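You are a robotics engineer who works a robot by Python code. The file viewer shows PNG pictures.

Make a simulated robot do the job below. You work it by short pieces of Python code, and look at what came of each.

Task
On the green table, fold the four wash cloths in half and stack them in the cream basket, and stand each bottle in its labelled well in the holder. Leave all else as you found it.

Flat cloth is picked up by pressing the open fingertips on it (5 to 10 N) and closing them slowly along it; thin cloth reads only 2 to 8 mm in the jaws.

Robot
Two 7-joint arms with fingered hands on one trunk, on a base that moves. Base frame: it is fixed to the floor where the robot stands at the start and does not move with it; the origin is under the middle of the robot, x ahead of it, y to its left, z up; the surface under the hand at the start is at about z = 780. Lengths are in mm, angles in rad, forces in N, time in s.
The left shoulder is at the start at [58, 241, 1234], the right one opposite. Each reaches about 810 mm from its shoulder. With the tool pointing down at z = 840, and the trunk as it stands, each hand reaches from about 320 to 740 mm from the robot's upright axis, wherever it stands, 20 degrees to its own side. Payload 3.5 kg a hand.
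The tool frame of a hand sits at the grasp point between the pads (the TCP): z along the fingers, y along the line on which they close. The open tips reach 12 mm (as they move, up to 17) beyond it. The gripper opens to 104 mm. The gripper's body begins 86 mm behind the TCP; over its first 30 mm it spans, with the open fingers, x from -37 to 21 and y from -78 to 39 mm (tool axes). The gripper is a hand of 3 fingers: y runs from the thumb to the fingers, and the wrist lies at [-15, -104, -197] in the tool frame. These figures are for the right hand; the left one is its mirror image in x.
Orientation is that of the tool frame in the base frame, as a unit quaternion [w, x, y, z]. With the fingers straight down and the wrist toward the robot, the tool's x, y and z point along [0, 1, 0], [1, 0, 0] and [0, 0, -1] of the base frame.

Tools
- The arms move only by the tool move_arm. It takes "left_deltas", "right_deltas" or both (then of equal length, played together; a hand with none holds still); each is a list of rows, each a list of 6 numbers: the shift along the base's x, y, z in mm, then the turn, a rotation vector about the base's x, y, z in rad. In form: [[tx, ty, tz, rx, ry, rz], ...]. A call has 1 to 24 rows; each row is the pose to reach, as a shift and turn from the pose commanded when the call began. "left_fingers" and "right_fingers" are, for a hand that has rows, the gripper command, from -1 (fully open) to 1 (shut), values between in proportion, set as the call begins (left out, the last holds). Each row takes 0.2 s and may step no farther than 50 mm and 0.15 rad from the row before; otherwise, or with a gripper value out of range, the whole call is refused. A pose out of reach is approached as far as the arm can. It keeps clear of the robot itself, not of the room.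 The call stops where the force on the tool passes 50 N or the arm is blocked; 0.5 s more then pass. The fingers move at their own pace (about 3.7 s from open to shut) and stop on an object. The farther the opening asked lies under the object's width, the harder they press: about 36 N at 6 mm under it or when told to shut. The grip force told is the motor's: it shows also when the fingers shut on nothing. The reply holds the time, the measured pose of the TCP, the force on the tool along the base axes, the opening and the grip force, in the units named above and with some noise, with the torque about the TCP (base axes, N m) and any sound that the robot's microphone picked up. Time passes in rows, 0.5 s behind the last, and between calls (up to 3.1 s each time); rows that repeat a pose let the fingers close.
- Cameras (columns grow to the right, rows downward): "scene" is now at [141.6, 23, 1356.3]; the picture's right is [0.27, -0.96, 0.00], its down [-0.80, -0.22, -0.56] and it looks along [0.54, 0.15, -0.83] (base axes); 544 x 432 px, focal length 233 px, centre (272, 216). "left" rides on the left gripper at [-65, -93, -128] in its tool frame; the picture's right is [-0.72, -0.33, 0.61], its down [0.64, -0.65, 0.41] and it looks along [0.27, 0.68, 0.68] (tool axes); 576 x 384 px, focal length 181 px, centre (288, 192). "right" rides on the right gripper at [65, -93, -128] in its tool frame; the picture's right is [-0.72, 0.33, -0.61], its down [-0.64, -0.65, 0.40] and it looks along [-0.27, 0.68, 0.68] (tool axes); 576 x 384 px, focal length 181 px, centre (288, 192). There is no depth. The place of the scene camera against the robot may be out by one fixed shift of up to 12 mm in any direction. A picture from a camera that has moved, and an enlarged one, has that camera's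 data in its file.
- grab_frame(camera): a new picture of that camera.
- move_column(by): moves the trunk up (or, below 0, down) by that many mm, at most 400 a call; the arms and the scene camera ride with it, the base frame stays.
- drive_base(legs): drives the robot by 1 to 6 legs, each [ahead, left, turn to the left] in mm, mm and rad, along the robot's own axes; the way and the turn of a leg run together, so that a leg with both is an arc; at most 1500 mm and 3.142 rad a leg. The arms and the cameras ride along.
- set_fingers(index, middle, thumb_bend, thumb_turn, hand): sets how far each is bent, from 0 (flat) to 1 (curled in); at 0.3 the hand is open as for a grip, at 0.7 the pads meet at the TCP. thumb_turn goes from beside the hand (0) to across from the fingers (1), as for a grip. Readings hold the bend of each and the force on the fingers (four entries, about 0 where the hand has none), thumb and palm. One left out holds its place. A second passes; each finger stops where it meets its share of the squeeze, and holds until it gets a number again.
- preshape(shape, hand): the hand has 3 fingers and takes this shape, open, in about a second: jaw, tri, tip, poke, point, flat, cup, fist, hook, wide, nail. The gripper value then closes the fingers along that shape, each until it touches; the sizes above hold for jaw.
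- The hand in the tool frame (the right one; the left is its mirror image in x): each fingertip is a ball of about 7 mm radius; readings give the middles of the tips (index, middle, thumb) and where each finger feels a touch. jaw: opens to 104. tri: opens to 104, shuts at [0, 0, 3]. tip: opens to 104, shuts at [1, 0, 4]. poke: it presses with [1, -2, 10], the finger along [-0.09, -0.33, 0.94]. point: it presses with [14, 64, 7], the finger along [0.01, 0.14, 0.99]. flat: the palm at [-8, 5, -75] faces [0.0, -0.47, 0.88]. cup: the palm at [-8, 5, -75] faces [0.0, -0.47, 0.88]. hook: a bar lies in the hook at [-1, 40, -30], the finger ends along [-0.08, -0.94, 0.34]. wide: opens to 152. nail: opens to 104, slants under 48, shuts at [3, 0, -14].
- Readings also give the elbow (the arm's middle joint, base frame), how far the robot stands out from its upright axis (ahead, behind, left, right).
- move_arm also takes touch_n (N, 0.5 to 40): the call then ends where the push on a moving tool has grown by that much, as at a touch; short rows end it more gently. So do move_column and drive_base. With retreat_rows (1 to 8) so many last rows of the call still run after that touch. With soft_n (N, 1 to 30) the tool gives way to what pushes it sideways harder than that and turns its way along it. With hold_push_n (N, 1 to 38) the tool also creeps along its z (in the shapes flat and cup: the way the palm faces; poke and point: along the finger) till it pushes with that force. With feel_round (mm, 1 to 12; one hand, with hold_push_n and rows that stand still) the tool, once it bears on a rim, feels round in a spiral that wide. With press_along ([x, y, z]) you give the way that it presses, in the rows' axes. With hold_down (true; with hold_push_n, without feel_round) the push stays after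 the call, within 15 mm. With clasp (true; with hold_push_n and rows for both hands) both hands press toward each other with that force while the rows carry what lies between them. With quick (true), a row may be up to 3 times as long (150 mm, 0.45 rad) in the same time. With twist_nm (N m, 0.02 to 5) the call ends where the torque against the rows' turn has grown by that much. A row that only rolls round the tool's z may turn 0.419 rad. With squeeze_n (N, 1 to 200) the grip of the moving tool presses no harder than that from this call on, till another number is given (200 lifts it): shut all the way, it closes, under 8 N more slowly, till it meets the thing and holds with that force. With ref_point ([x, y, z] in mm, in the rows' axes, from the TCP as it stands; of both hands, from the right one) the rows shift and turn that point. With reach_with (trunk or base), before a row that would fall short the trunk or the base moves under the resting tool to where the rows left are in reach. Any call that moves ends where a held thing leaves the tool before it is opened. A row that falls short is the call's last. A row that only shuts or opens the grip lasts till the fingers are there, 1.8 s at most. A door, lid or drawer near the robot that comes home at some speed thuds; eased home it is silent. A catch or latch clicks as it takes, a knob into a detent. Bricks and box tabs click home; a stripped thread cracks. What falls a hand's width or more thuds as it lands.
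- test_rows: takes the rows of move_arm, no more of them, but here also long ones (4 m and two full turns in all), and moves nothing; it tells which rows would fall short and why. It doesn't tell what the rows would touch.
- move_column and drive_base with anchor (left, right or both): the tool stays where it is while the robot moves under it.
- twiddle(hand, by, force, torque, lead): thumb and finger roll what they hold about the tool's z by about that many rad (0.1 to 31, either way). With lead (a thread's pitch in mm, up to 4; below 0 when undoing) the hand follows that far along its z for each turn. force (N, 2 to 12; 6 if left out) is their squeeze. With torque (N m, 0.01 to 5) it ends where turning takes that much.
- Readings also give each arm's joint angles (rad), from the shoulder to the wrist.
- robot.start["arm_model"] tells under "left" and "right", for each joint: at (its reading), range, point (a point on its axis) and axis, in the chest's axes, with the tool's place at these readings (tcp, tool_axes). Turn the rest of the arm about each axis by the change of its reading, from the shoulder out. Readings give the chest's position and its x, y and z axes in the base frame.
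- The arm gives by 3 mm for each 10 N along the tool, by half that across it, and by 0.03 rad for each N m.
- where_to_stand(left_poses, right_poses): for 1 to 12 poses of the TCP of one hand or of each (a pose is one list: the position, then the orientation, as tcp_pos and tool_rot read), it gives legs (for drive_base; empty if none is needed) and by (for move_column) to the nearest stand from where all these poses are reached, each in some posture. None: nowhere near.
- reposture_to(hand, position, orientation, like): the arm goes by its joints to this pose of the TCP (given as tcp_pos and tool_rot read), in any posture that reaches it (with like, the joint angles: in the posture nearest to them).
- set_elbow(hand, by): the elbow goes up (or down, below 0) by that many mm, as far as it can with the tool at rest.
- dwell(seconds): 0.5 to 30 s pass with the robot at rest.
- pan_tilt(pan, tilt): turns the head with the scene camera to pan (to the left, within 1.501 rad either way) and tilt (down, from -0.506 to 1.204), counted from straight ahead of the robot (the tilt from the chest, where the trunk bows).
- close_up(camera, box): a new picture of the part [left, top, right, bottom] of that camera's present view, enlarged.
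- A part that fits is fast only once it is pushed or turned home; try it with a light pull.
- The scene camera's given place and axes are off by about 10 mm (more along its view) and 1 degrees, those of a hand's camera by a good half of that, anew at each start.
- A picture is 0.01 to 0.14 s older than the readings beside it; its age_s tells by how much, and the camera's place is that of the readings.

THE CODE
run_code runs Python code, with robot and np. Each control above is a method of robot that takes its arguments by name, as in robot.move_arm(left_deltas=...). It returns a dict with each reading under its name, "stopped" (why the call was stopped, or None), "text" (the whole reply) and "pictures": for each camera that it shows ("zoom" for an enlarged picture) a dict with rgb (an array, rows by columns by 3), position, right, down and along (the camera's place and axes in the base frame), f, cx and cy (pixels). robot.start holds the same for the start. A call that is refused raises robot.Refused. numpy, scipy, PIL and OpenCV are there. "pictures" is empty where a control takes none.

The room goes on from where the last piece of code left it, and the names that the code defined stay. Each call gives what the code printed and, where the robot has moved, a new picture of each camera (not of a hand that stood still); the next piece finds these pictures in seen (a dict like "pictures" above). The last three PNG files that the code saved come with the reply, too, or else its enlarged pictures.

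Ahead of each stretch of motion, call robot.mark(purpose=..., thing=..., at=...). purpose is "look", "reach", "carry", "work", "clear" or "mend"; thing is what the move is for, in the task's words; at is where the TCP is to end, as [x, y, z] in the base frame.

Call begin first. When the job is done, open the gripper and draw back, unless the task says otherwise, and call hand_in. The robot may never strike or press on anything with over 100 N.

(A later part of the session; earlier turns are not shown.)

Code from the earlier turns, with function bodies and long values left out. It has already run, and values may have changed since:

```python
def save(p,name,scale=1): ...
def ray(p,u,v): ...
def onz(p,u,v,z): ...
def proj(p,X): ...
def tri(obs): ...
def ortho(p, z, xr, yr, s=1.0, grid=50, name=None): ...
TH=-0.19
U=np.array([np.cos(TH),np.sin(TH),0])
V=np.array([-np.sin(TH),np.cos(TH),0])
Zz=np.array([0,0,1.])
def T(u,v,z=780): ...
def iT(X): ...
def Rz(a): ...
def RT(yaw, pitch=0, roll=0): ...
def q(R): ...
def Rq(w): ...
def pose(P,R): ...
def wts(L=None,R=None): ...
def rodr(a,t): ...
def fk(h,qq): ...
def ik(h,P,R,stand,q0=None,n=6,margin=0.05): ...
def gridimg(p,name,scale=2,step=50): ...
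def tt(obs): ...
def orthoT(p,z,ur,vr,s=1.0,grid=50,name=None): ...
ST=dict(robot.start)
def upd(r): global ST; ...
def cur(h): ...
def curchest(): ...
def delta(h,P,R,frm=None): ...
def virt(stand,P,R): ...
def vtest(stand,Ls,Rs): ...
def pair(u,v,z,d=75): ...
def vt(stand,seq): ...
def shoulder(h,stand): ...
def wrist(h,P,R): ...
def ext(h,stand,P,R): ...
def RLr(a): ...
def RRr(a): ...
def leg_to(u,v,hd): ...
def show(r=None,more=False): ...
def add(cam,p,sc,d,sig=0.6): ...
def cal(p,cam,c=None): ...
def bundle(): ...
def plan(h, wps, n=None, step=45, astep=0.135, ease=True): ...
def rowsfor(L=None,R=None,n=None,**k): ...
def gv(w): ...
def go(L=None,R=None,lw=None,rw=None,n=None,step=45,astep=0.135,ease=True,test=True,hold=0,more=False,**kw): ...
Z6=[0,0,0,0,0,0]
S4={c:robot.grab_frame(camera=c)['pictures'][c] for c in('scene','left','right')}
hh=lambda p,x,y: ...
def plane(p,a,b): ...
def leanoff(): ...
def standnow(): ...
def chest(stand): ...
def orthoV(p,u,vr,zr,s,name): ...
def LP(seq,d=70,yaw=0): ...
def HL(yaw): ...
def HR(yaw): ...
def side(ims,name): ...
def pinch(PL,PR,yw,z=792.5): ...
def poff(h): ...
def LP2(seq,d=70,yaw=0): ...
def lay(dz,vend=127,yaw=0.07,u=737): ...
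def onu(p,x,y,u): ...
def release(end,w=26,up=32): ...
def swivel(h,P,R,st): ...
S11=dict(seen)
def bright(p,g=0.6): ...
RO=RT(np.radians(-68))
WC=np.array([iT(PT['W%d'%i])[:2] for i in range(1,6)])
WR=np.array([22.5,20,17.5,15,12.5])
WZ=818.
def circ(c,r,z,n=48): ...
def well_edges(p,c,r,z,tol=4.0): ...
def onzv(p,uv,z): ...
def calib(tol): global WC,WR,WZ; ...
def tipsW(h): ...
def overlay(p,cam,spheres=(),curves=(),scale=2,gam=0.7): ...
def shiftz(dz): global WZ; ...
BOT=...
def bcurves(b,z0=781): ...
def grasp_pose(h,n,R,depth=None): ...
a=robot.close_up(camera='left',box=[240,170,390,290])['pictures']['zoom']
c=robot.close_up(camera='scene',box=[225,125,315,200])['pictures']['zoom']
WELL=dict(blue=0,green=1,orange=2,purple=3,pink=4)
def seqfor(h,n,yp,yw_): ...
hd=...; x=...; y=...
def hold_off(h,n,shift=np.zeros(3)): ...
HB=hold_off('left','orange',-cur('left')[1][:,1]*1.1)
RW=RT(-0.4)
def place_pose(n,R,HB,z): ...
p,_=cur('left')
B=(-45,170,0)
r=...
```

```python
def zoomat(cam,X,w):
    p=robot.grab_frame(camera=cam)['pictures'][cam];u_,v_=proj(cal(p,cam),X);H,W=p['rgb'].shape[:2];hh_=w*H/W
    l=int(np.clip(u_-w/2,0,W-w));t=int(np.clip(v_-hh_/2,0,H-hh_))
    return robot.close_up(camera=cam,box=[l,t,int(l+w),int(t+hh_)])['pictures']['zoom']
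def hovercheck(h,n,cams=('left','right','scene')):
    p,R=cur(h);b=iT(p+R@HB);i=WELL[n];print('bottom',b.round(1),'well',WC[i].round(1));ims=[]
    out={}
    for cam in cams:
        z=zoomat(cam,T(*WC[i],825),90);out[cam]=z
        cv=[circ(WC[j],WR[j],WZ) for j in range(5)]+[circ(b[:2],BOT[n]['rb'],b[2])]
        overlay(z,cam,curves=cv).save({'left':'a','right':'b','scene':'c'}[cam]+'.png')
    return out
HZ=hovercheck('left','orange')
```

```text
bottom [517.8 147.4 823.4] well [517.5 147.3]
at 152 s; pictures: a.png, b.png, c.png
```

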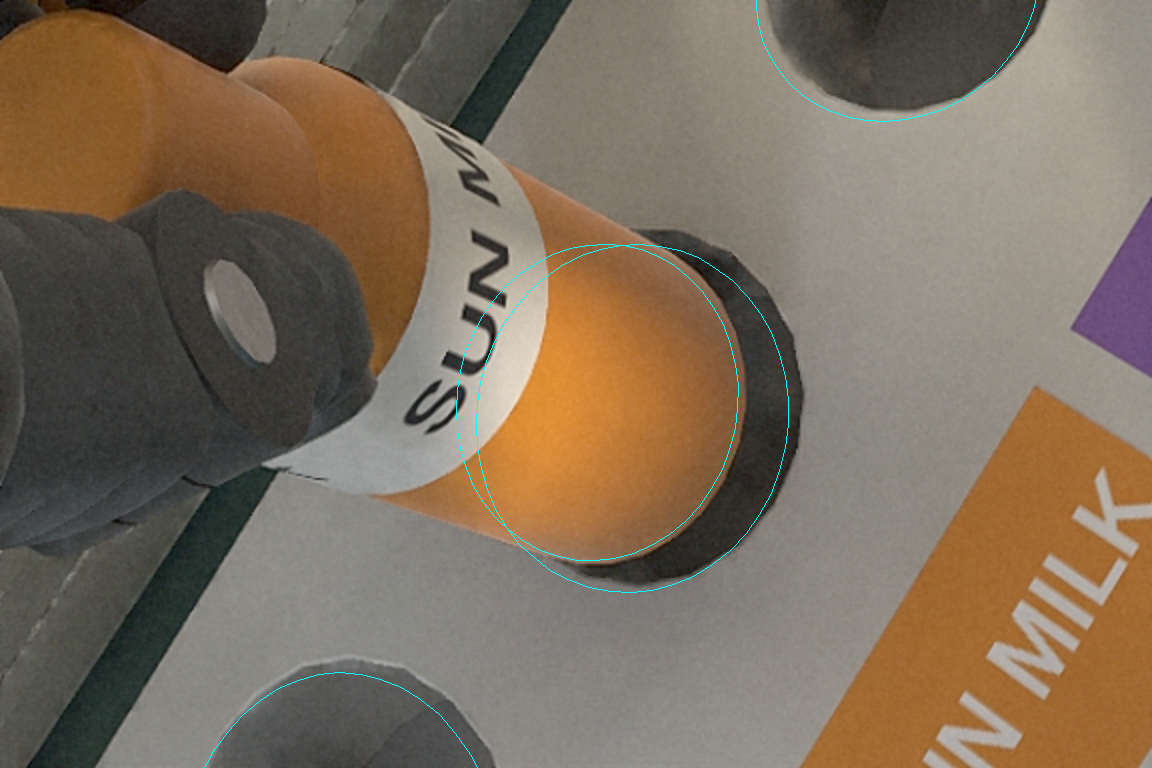

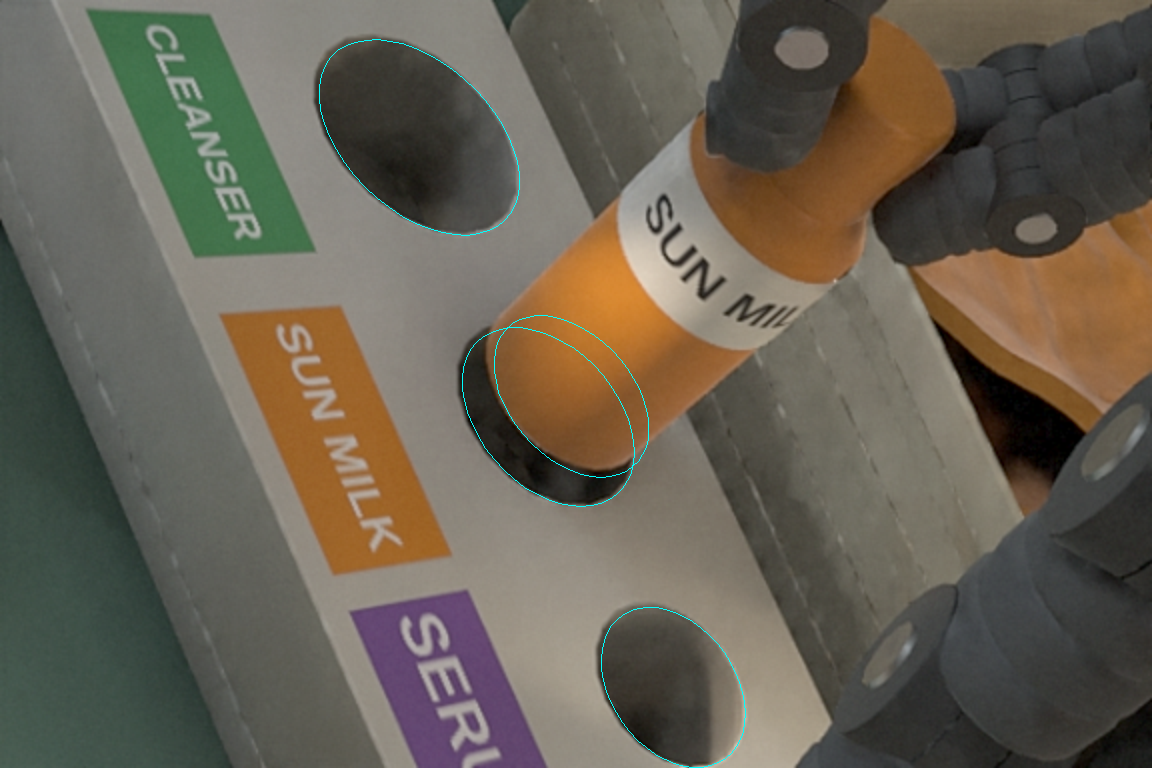

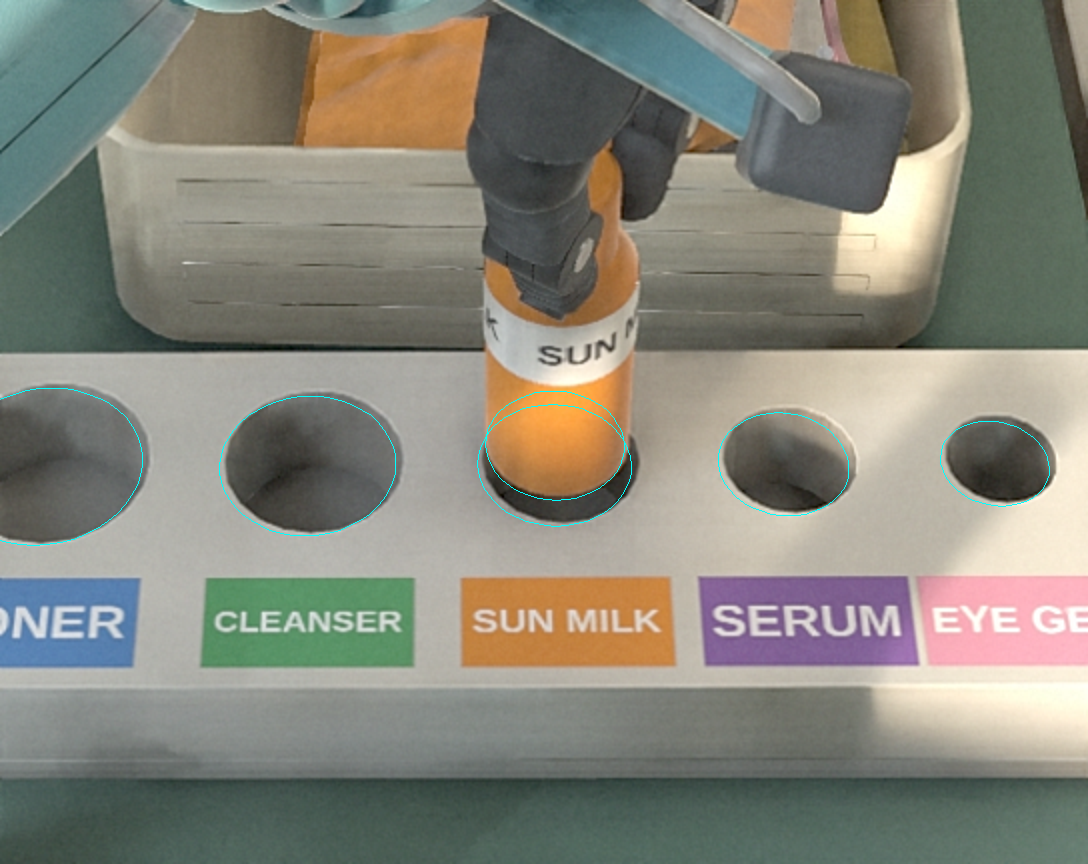

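```python
def insert(h,du=0,dv=0,depth=None):
    p,R=cur(h);b=iT(p+R@HB);D=b[2]-781
    zs_=np.r_[2,np.arange(7,D,5),D]
    rows=[[*T(du,dv,-z).tolist(),0,0,0] for z in zs_]
    r=upd(robot.move_arm(**{h+'_deltas':rows},touch_n=3.5));p,R=cur(h)
    print('stopped',r['stopped'],'bottom',iT(p+R@HB).round(1),'F',ST[h+'_ft_force'],'w',ST[h+'_grip_width'],ST[h+'_finger forces'],r['t']);return r
r=insert('left',-0.2,-1.1)
```

```text
stopped stopped in row 10 (left hand): the force on the tool changed by as much as was asked; the commanded pose now lies on the row's line, as far along as the tool got bottom [517.5 145.5 791. ] F [-0.5, 0.3, 1.8] w 13.4 [5.6, 5.6, 0.0, 0.0, 9.6, 0.0] 154.1
at 154 s; pictures: scene, left
```

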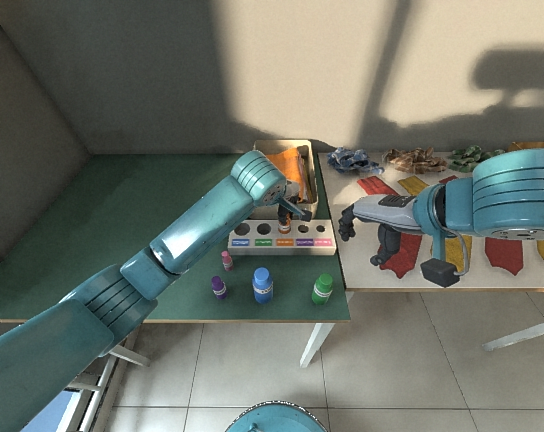

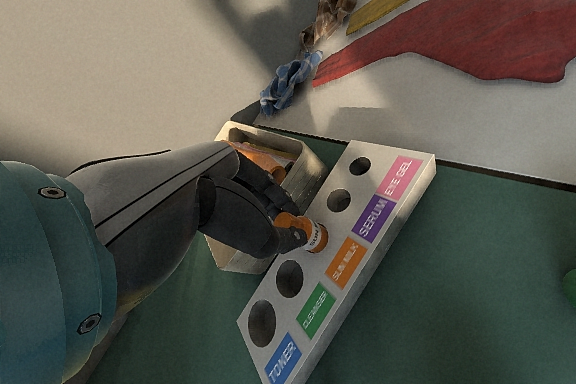

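```python
g=cal(HZ['scene'],'scene');print('floor of well 2 at',onu(g,310/2,468/2,WC[1][0]+WR[1]).round(1),'rim',onu(g,310/2,392/2,WC[1][0]+WR[1]).round(1))
zg=zoomat('right',T(*BOT['green']['c'],840),110);zs_=zoomat('scene',T(350,135,840),130)
side([overlay(zg,'right',curves=bcurves(BOT['green'],783),scale=1),overlay(zs_,'scene',curves=bcurves(BOT['green'],783)+bcurves(BOT['blue'],783),scale=1)],'a.png')
```

```text
floor of well 2 at [536.6 202.2 791. ] rim [536.6 201.2 818.5]
at 154 s; pictures: a.png
```

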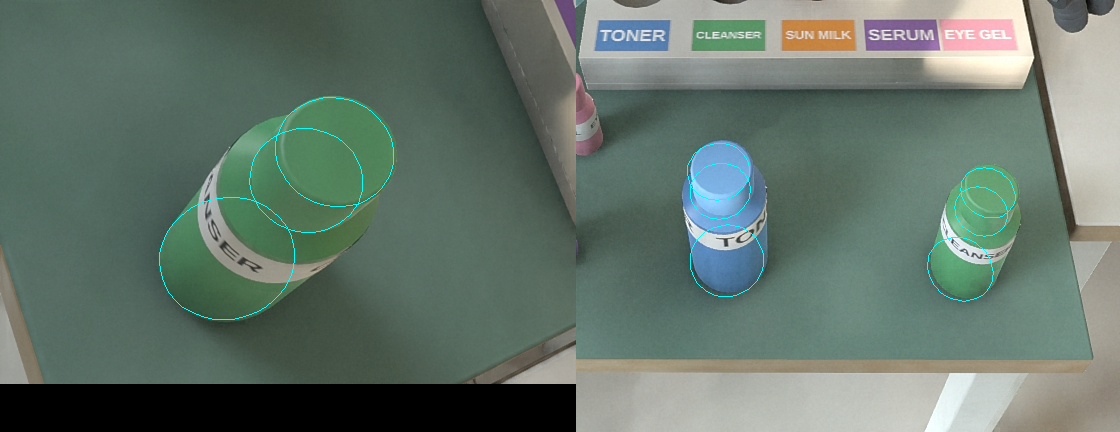

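```python
RG=RT(0.6);G=grasp_pose('right','green',RG)
robot.mark(purpose='clear',thing='sun milk bottle',at=T(450,400,930).tolist())
p,R=cur('left')
rows=rowsfor(L=[(p+Zz*35,R),(T(505,230,935),RT(-0.45)),(T(450,400,930),RT(-0.5))],step=40);rows['left_deltas']=[Z6]+rows['left_deltas']
print(robot.test_rows(**rows)['text'][:100])
r=upd(robot.move_arm(**rows,left_fingers=gv(38)));show(r)
robot.mark(purpose='reach',thing='cleanser bottle',at=G.tolist())
r=go(R=[(G+Zz*40,RG),(G,RG)],step=22)
if r and r['stopped'] is None:
    r=upd(robot.move_arm(right_deltas=[Z6],right_fingers=1,squeeze_n=14));show(r,True)
zg=zoomat('right',T(*BOT['green']['c'],820),130);zs_=zoomat('scene',T(350,72,840),100)
side([overlay(zg,'right',curves=bcurves(BOT['green'],783),scale=1),overlay(zs_,'scene',curves=bcurves(BOT['green'],783),scale=1)],'a.png')
```

```text
every row is in reach
left fingertips at the last pose, as now bent (base frame): [[524.0, 295.0, 92
stopped: None | t 157.9
left tcp [450.4 401.  929.7] F [0.0, -0.1, -0.4] w 36.2 g 0.0 elbow [ 167.  616. 1002.] q [ 0.74  0.79 -0.44  2.05  0.94 -1.46  0.21]
right tcp [369.5  19.9 954.9] F [-0.5, -0.7, 0.1] w 46.3 g 0.1 elbow [ 204. -316. 1168.] q [ 1.71  1.04 -1.64  2.39  1.02 -1.08  0.9 ]
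stand [-49.29 168.63   0.   -60.  ] [-16.9, 176.5, -0.18] [560.0, 240.0, 520.0, 550.0]
6 rows
stopped: None | t 159.5
left tcp [450.4 400.6 929.8] F [0.1, -0.1, -0.5] w 36.2 g 0.2 elbow [ 167.  615. 1002.] q [ 0.74  0.78 -0.44  2.05  0.94 -1.46  0.22]
right tcp [344.8  72.9 866.1] F [-0.1, -0.4, 1.1] w 46.3 g 0.1 elbow [ 244. -273. 1111.] q [ 1.47  0.82 -1.75  2.36  0.59 -1.12  1.16]
stand [-49.32 168.61   0.   -59.8 ] [-16.9, 176.5, -0.18] [560.0, 240.0, 520.0, 510.0]
stopped: None | t 161.4
left tcp [450.2 400.6 929.9] F [-0.2, -0.3, -0.4] w 36.2 g 0.1 elbow [ 167.  615. 1002.] q [ 0.74  0.78 -0.44  2.05  0.94 -1.46  0.22]
   tips [[-5.6, 27.1, 3.7], [11.2, 25.2, 3.9], [-0.3, -26.6, 3.5]] ff [0.0, 0.0, 0.0, 0.1, 0.1, 0.0] tq [-0.02, -0.03, 0.01] z [-0.  0. -1.] y [ 0.88 -0.48 -0.  ]
right tcp [344.7  73.  866.7] F [-0.5, -0.2, 1.5] w 17.9 g 10.5 elbow [ 244. -273. 1111.] q [ 1.47  0.82 -1.75  2.36  0.59 -1.12  1.16]
   tips [[5.9, 14.4, 4.2], [-11.1, 13.8, 3.4], [-0.5, -19.5, 3.0]] ff [4.2, 3.3, 0.0, 0.0, 8.3, 0.0] tq [0.0, -0.01, 0.0] z [-0. -0. -1.] y [ 0.83  0.56 -0.  ]
stand [-49.37 168.69   0.   -59.7 ] [-16.9, 176.5, -0.18] [560.0, 240.0, 520.0, 510.0]
at 161 s; pictures: scene, right, left, a.png
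```

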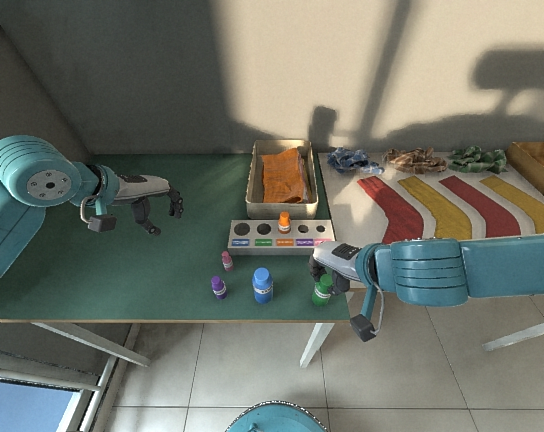

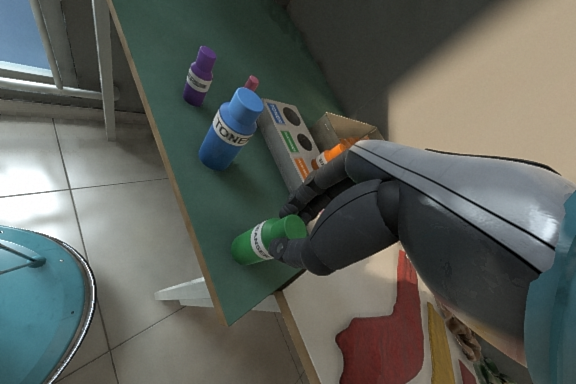

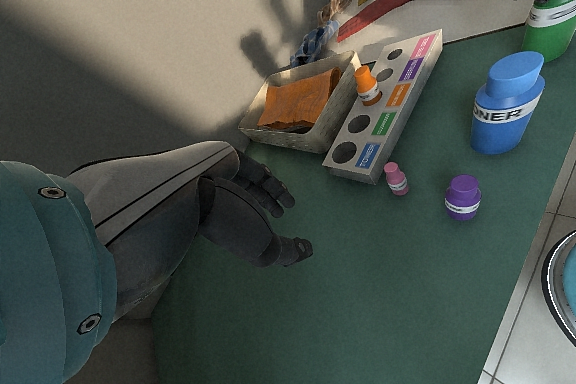

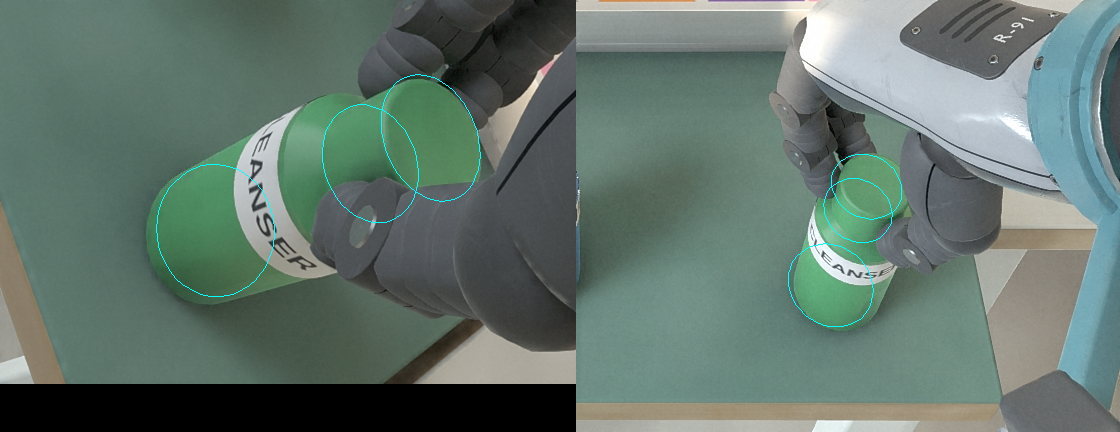

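```python
def held(h,n):
    t=np.array(ST[h+'_fingertips']);p,R=cur(h);rr=BOT[n]['rc']+5.6;half=abs(t[0][0]-t[1][0])/2
    y=((t[2][1]+rr)+((t[0][1]+t[1][1])/2-np.sqrt(rr**2-half**2)))/2
    x=(t[0][0]+t[1][0])/2*0.85
    return np.array([x,y,p[2]-783])
HB=held('right','green');print(HB)
RW=RT(0.3)
robot.mark(purpose='carry',thing='cleanser bottle',at=place_pose('green',RW,HB,791).tolist())
p,R=cur('right');E=place_pose('green',RW,HB,824)
r=go(R=[(p+Zz*28+U*4,R),(T(425,145,E[2]+10),RT(0.45)),(E-U*40+Zz*9,RW),(E,RW)],step=32)
HZ=hovercheck('right','green')
```

```text
[-2.21 -1.65 83.7 ]
11 rows
stopped: None | t 164.3
left tcp [450.3 400.5 930. ] F [0.5, -0.1, -0.2] w 36.2 g 0.0 elbow [ 168.  615. 1002.] q [ 0.74  0.79 -0.44  2.05  0.94 -1.46  0.22]
right tcp [519.1 203.7 908. ] F [-0.7, -0.1, -0.7] w 17.4 g 14.1 elbow [ 325. -102. 1131.] q [ 1.59  0.2  -1.62  1.5   0.86 -1.18  1.16]
stand [-49.37 168.66   0.   -61.  ] [-16.9, 176.5, -0.18] [620.0, 240.0, 520.0, 330.0]
bottom [518.4 200.9 824.3] well [517.4 201.1]
at 164 s; pictures: scene, right, a.png, b.png, c.png
```

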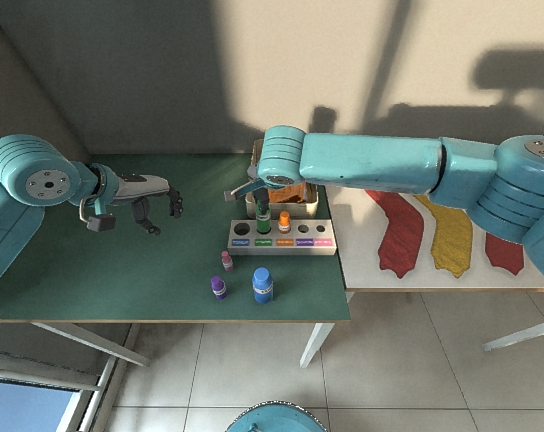

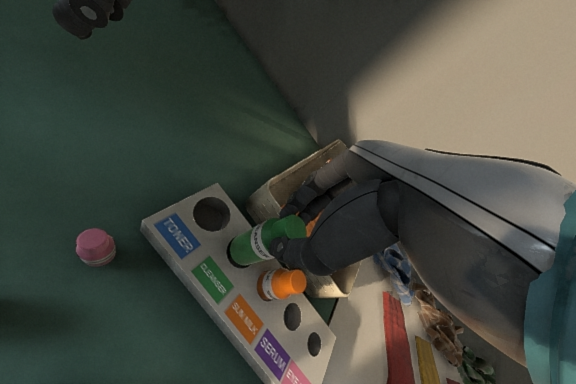

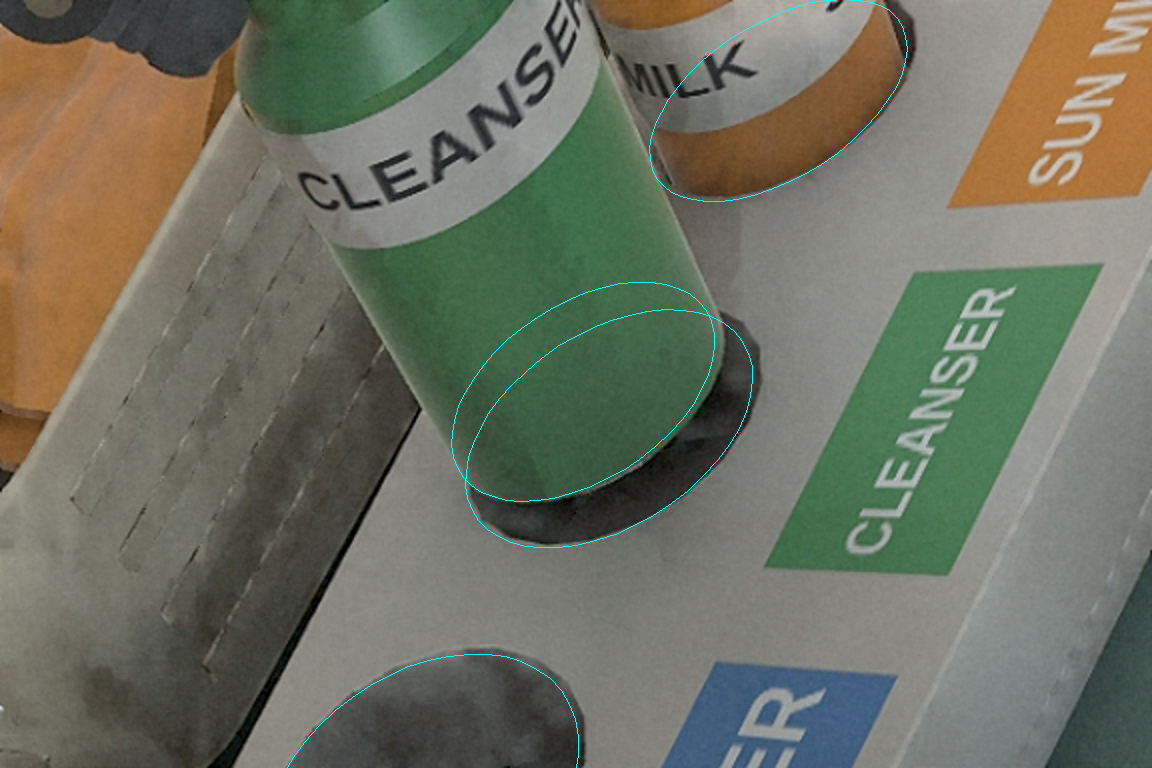

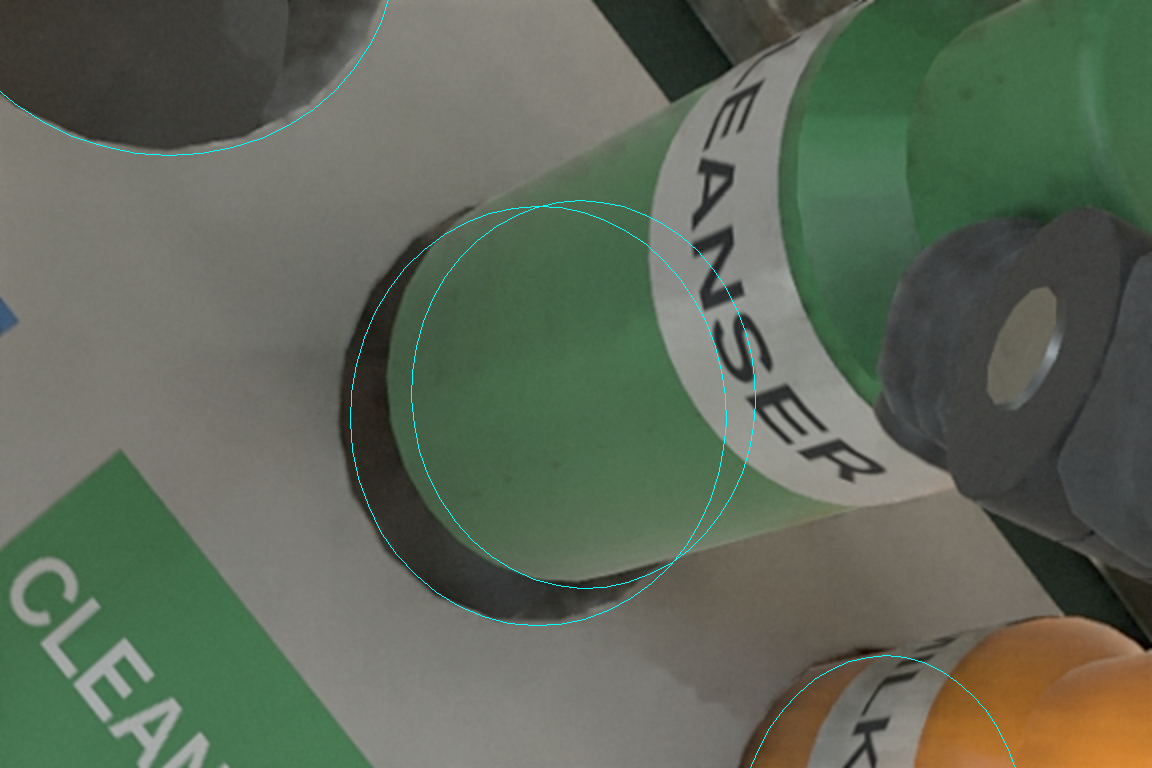

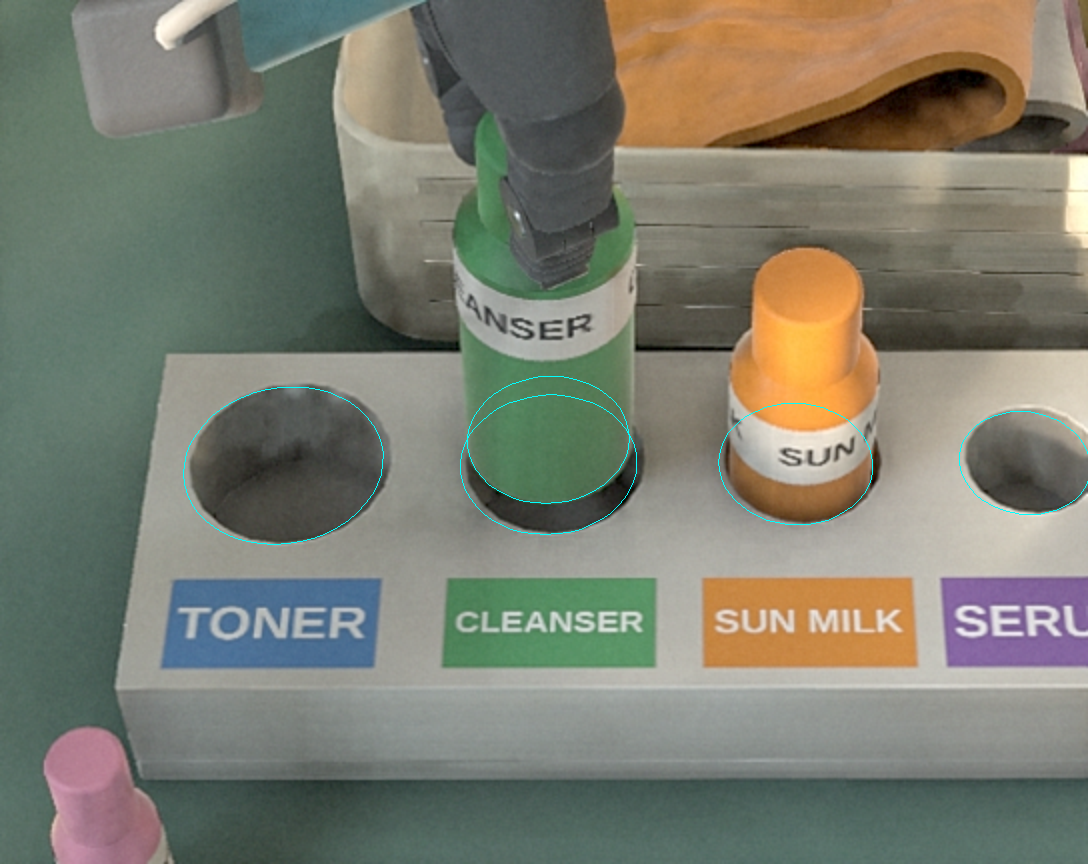

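```python
r=insert('right',-0.7,-0.8)
def seated(h):
    p,R=cur(h);return iT(p+R@HB)[2]<794
if seated('right'):
    RG=RT(0.35);G=grasp_pose('right','blue',RG)
    robot.mark(purpose='clear',thing='cleanser bottle',at=T(517,201,915).tolist())
    p,R=cur('right')
    rows=rowsfor(R=[(p+Zz*38,R),((p+G)/2*[1,1,0]+Zz*932,RG),(G+Zz*42,RG)],step=38);rows['right_deltas']=[Z6]+rows['right_deltas']
    t=robot.test_rows(**rows)['text'];print(t[:100])
    if 'fall short' not in t:
        r=upd(robot.move_arm(**rows,right_fingers=gv(46)));show(r)
        zg=zoomat('right',T(*BOT['blue']['c'],850),130);zs_=zoomat('scene',T(420,200,840),130)
        side([overlay(zg,'right',curves=bcurves(BOT['blue'],783),scale=1),overlay(zs_,'scene',curves=bcurves(BOT['blue'],783),scale=1)],'a.png')
```

```text
stopped stopped in row 9 (right hand): the force on the tool changed by as much as was asked; the commanded pose now lies on the row's line, as far along as the tool got bottom [517.6 200.2 790.7] F [-0.6, -0.3, 0.9] w 17.5 [7.0, 6.8, 0.0, 0.0, 13.6, 0.0] 166.6
every row is in reach
right fingertips at the last pose, as now bent (base frame): [[393.0, 138.0, 9
stopped: None | t 169.9
left tcp [450.2 400.6 929.9] F [-0.3, -0.3, 0.0] w 36.2 g 0.1 elbow [ 168.  615. 1001.] q [ 0.74  0.79 -0.44  2.06  0.94 -1.46  0.22]
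right tcp [348.6 199.7 921.3] F [0.3, -0.4, 0.2] w 44.6 g 0.0 elbow [ 321. -124. 1124.] q [ 1.57  0.27 -1.63  2.17  0.74 -1.56  1.56]
stand [-49.32 168.72   0.   -61.7 ] [-16.9, 176.5, -0.18] [560.0, 240.0, 520.0, 360.0]
at 170 s; pictures: scene, right, a.png
```

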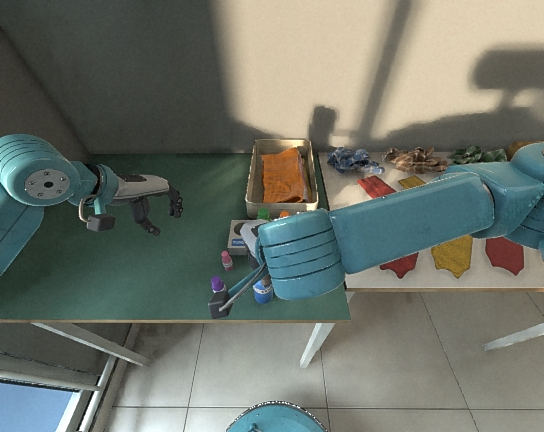

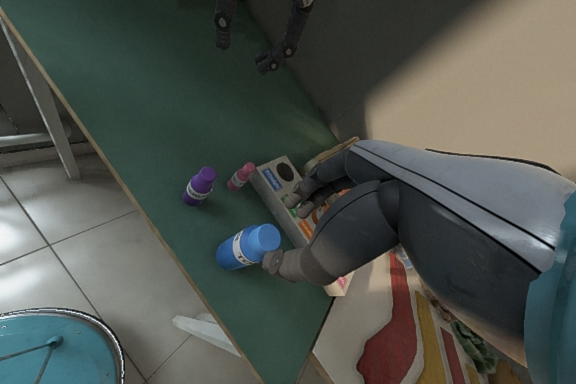

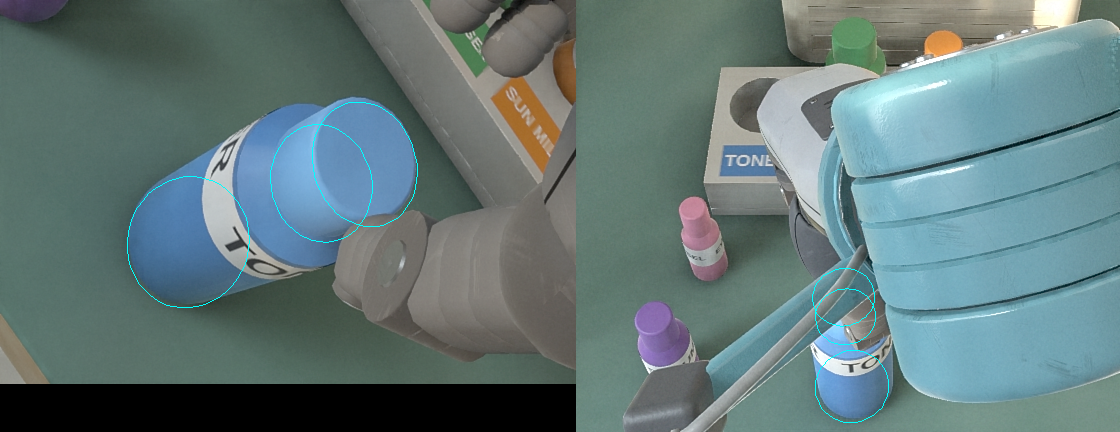

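```python
def grasp_pose(h,n,R,depth=None):
    b=BOT[n];depth=b['hc']*0.55 if depth is None else depth
    return T(*b['c'],b['top']-depth)-R@np.array([2.0 if h=='left' else -2.0,-0.3,3.5])
G=grasp_pose('right','blue',RG)
robot.mark(purpose='reach',thing='toner bottle',at=G.tolist())
r=go(R=[(G,RG)],step=16)
r=upd(robot.move_arm(right_deltas=[Z6],right_fingers=1,squeeze_n=16));show(r,True)
HB=held('right','blue');print(HB)
if min(ST['right_finger forces'][0],ST['right_finger forces'][1])>1.5 and ST['right_grip_width']>15:
    robot.mark(purpose='carry',thing='toner bottle',at=place_pose('blue',RW,HB,791).tolist())
    p,R=cur('right');E=place_pose('blue',RW,HB,824)
    r=go(R=[(p+Zz*28+U*4,R),(T(428,222,E[2]+10),RW),(E-U*35-V*2+Zz*9,RW),(E,RW)],step=30)
    HZ=hovercheck('right','blue')
```

```text
3 rows
stopped: None | t 171.0
left tcp [450.4 400.6 929.7] F [-0.1, -0.4, -0.1] w 36.2 g 0.1 elbow [ 168.  615. 1002.] q [ 0.74  0.79 -0.44  2.05  0.94 -1.46  0.22]
right tcp [351.1 200.2 878.5] F [-0.2, -0.3, 0.5] w 44.6 g 0.1 elbow [ 317. -122. 1102.] q [ 1.5   0.27 -1.72  2.12  0.64 -1.49  1.58]
stand [-49.34 168.66   0.   -60.8 ] [-16.9, 176.5, -0.18] [560.0, 240.0, 520.0, 360.0]
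stopped: None | t 172.7
left tcp [450.2 400.6 929.9] F [0.0, 0.1, -0.4] w 36.2 g 0.0 elbow [ 168.  615. 1002.] q [ 0.74  0.79 -0.44  2.05  0.94 -1.46  0.22]
   tips [[-5.6, 27.1, 3.7], [11.2, 25.2, 3.9], [-0.3, -26.6, 3.5]] ff [0.1, 0.0, 0.0, 0.1, 0.0, 0.0] tq [-0.06, -0.01, -0.01] z [-0.  0. -1.] y [ 0.88 -0.48 -0.  ]
right tcp [351.1 200.2 878.3] F [-0.7, -0.3, 0.4] w 22.3 g 11.4 elbow [ 317. -122. 1102.] q [ 1.5   0.27 -1.72  2.12  0.63 -1.49  1.58]
   tips [[5.8, 17.3, 3.9], [-11.0, 16.6, 4.5], [1.7, -19.0, 3.7]] ff [6.6, 4.9, 0.0, 0.0, 12.1, 0.0] tq [0.04, -0.09, 0.02] z [-0.  0. -1.] y [ 0.94  0.34 -0.  ]
stand [-49.4  168.65   0.   -60.8 ] [-16.9, 176.5, -0.18] [560.0, 240.0, 520.0, 360.0]
[-2.21 -0.1  95.3 ]
10 rows
stopped: None | t 175.2
left tcp [450.4 400.6 929.8] F [0.0, 0.2, -0.4] w 36.2 g 0.1 elbow [ 168.  615. 1001.] q [ 0.74  0.79 -0.44  2.06  0.94 -1.46  0.22]
right tcp [516.4 260.8 919.5] F [-0.3, -0.3, -1.4] w 21.2 g 16.4 elbow [ 326.  -47. 1129.] q [ 1.58  0.02 -1.57  1.34  0.85 -1.22  1.14]
stand [-49.35 168.7    0.   -61.5 ] [-16.9, 176.5, -0.18] [620.0, 240.0, 520.0, 300.0]
bottom [517.6 258.6 824.2] well [517.2 259. ]
at 175 s; pictures: scene, right, a.png, b.png, c.png
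```

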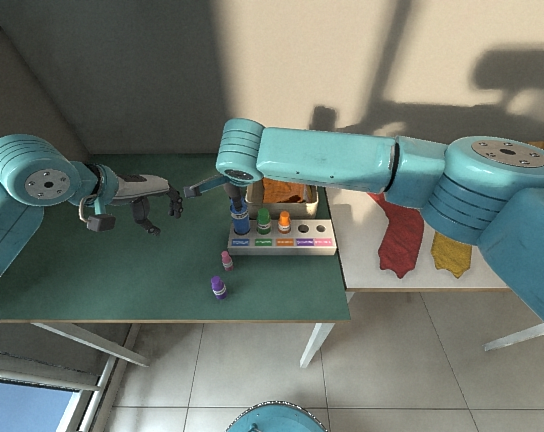

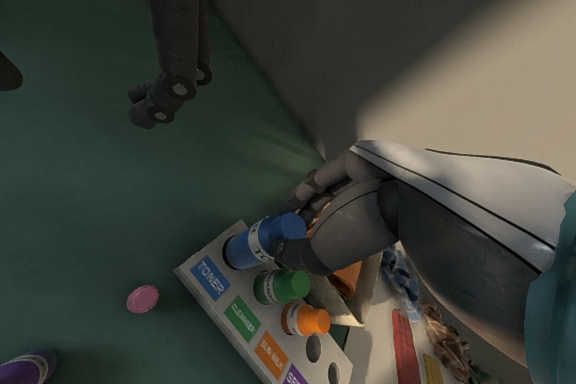

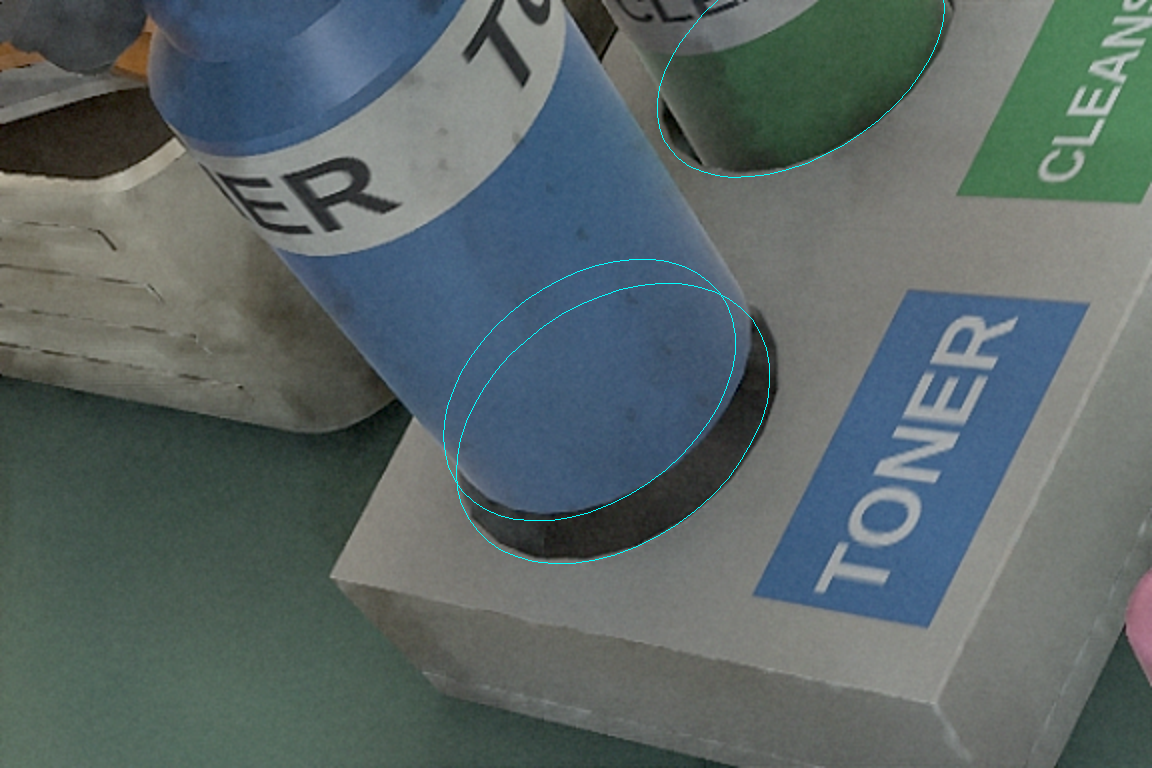

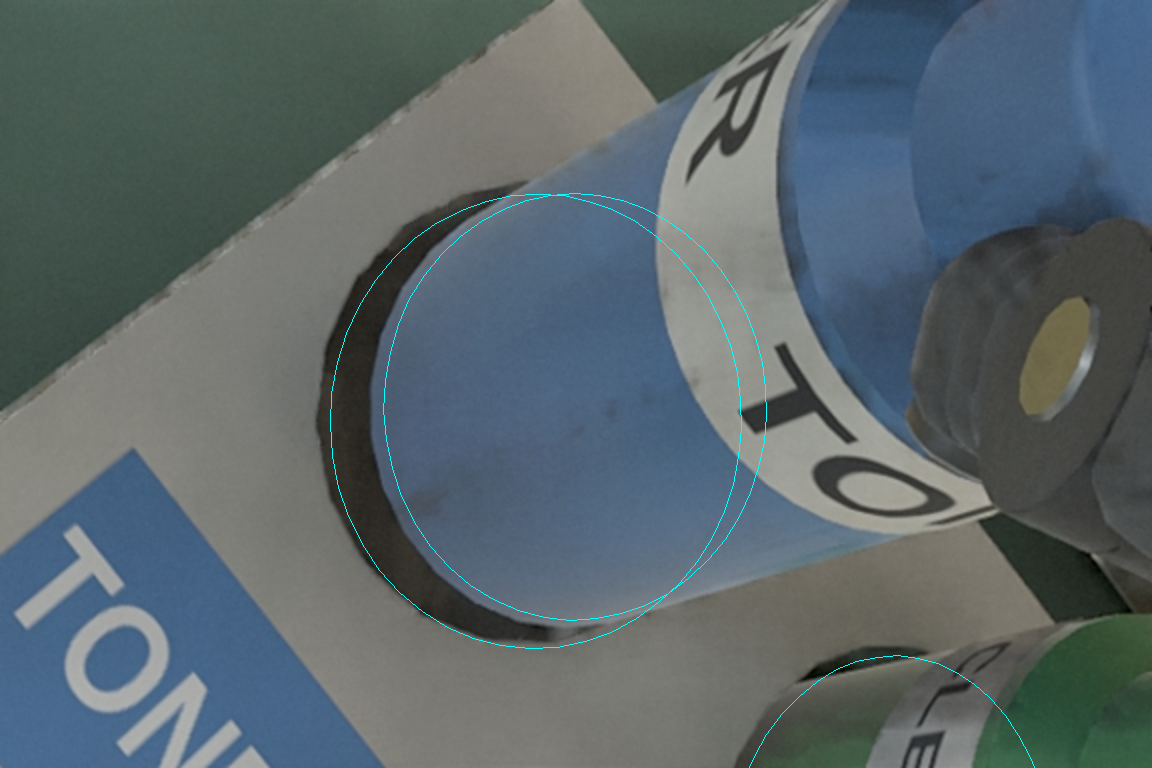

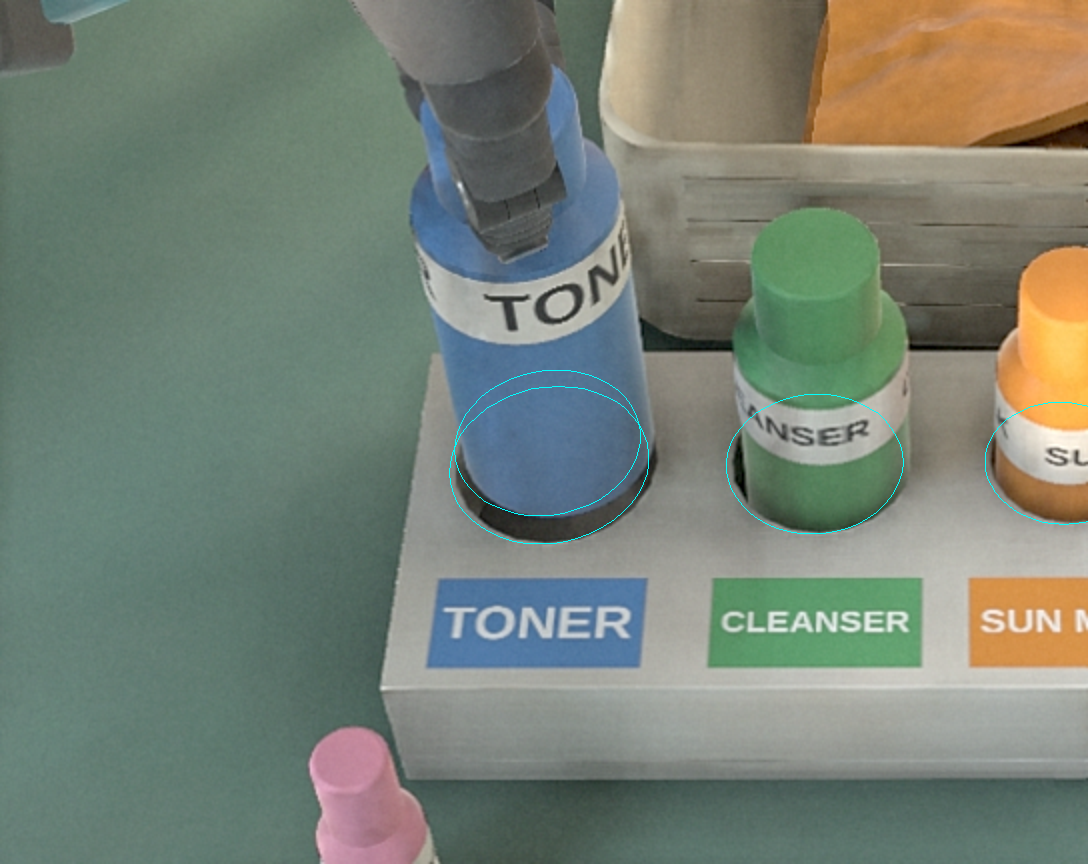

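```python
r=insert('right',-0.2,0.9)
if seated('right'):
    RG=RT(0.45);G=grasp_pose('right','purple',RG)
    robot.mark(purpose='clear',thing='toner bottle',at=T(517,259,928).tolist())
    p,R=cur('right')
    rows=rowsfor(R=[(p+Zz*36,R),((p+G)/2*[1,1,0]+Zz*925,RG),(G+Zz*36,RG)],step=38);rows['right_deltas']=[Z6]+rows['right_deltas']
    t=robot.test_rows(**rows)['text'];print(t[:400])
    if 'fall short' not in t:
        r=upd(robot.move_arm(**rows,right_fingers=gv(41)));show(r)
        zg=zoomat('right',T(*BOT['purple']['c'],830),130);zs_=zoomat('left',T(390,290,820),170)
        cv=bcurves(BOT['purple'],783)+bcurves(BOT['pink'],783)
        side([overlay(zg,'right',curves=cv,scale=1),overlay(zs_,'left',curves=cv,scale=1)],'a.png')
```

```text
stopped stopped in row 9 (right hand): the force on the tool changed by as much as was asked; the commanded pose now lies on the row's line, as far along as the tool got bottom [518.  259.7 791.2] F [-0.2, -0.8, -0.5] w 21.2 [8.1, 5.8, 0.0, 0.0, 14.6, 0.0] 177.5
every row is in reach
right fingertips at the last pose, as now bent (base frame): [[418.0, 236.0, 882.0], [422.0, 218.0, 882.0], [385.0, 220.0, 883.0]]
stopped: None | t 181.0
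left tcp [450.2 400.6 929.9] F [-0.2, -0.4, -0.5] w 36.2 g 0.1 elbow [ 168.  615. 1002.] q [ 0.74  0.79 -0.44  2.05  0.94 -1.46  0.22]
right tcp [352.7 296.7 886.4] F [0.2, -0.8, 0.2] w 38.8 g 0.0 elbow [ 320.  -37. 1104.] q [ 1.51 -0.02 -1.68  1.82  0.69 -1.44  1.48]
stand [-49.41 168.66   0.   -61.1 ] [-16.9, 176.5, -0.18] [560.0, 240.0, 520.0, 290.0]
at 181 s; pictures: scene, right, a.png
```

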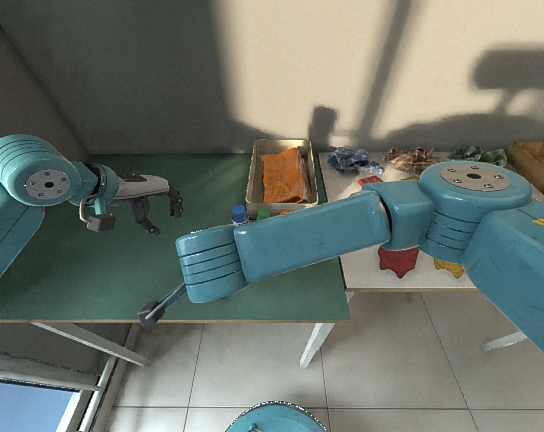

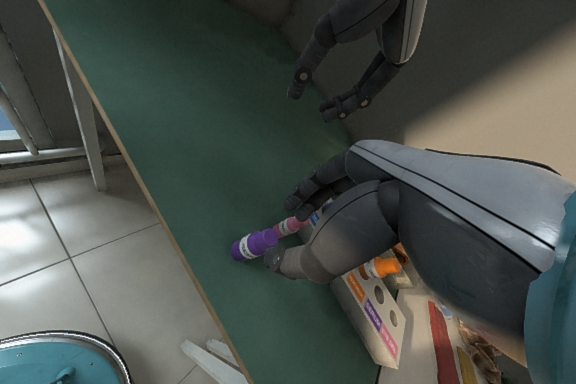

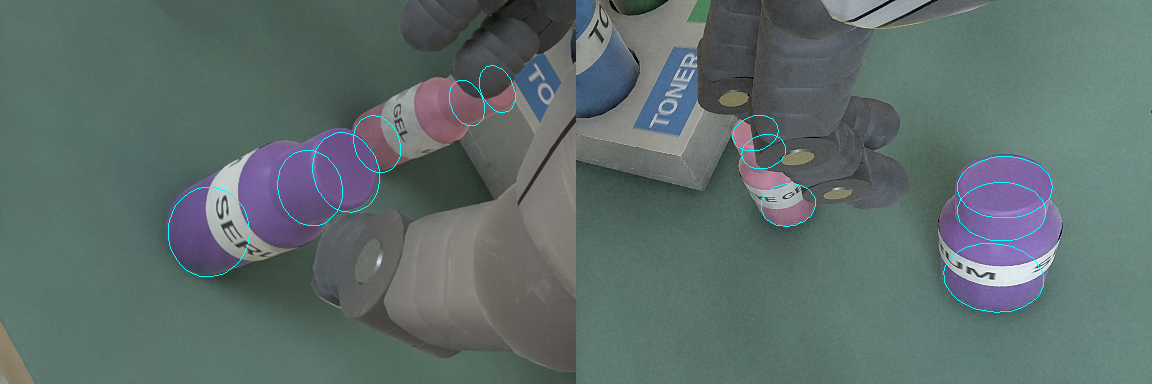

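```python
BOT['purple']['c']=[354,295.3];BOT['purple']['top']=855;BOT['pink']['top']=844.5
G=grasp_pose('right','purple',RG,depth=8)
robot.mark(purpose='reach',thing='serum bottle',at=G.tolist())
r=go(R=[(G,RG)],step=14)
r=upd(robot.move_arm(right_deltas=[Z6],right_fingers=1,squeeze_n=11));show(r,True)
HB=held('right','purple');print(HB)
RW=RT(0.15)
if min(ST['right_finger forces'][0],ST['right_finger forces'][1])>1.2 and ST['right_grip_width']>5:
    robot.mark(purpose='carry',thing='serum bottle',at=place_pose('purple',RW,HB,791).tolist())
    p,R=cur('right');E=place_pose('purple',RW,HB,824)
    r=go(R=[(p+Zz*26-V*4,R),(T(385,205,E[2]+10),RT(0.3)),(T(460,108,E[2]+10),RW),(E-U*14+Zz*7,RW),(E,RW)],step=34)
    HZ=hovercheck('right','purple')
```

```text
3 rows
stopped: None | t 181.9
left tcp [450.3 400.5 929.8] F [0.2, -0.4, -0.1] w 36.2 g 0.0 elbow [ 168.  615. 1001.] q [ 0.74  0.79 -0.44  2.06  0.94 -1.46  0.22]
right tcp [353.5 296.6 850.1] F [0.2, -0.8, 0.8] w 38.8 g 0.2 elbow [ 313.  -35. 1082.] q [ 1.44 -0.02 -1.74  1.78  0.61 -1.39  1.49]
stand [-49.34 168.68   0.   -61.1 ] [-16.9, 176.5, -0.18] [560.0, 240.0, 520.0, 300.0]
stopped: None | t 183.8
left tcp [450.3 400.5 929.8] F [0.1, -0.4, -0.3] w 36.2 g 0.0 elbow [ 168.  615. 1001.] q [ 0.74  0.79 -0.44  2.05  0.94 -1.46  0.22]
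   tips [[-5.6, 27.1, 3.7], [11.2, 25.2, 3.9], [-0.3, -26.6, 3.5]] ff [0.0, 0.0, 0.0, 0.0, 0.1, 0.0] tq [0.01, 0.0, 0.0] z [-0.  0. -1.] y [ 0.88 -0.48 -0.  ]
right tcp [353.7 296.7 849.9] F [-0.3, -0.2, 0.9] w 9.5 g 9.0 elbow [ 313.  -35. 1082.] q [ 1.44 -0.02 -1.74  1.78  0.61 -1.39  1.49]
   tips [[6.3, 9.6, 3.5], [-10.6, 10.4, 3.4], [0.3, -17.3, 3.0]] ff [4.9, 3.4, 0.0, 0.0, 7.9, 0.1] tq [0.02, -0.01, -0.01] z [ 0.  0. -1.] y [0.9  0.43 0.  ]
stand [-49.31 168.68   0.   -61.1 ] [-16.9, 176.5, -0.18] [560.0, 240.0, 520.0, 300.0]
[-1.83 -2.3  66.9 ]
12 rows
stopped: None | t 186.7
left tcp [450.4 400.6 929.8] F [-0.2, 0.1, -0.4] w 36.2 g 0.1 elbow [ 167.  615. 1002.] q [ 0.74  0.79 -0.44  2.05  0.94 -1.46  0.22]
right tcp [519.9 100.  891.3] F [-0.5, 0.2, -0.3] w 8.8 g 10.7 elbow [ 304. -183. 1124.] q [ 1.56  0.48 -1.63  1.7   0.8  -1.2   1.24]
stand [-49.32 168.74   0.   -60.3 ] [-16.9, 176.5, -0.18] [620.0, 240.0, 520.0, 410.0]
bottom [517.5  97.8 824.4] well [517.7  97.4]
at 187 s; pictures: scene, right, a.png, b.png, c.png
```

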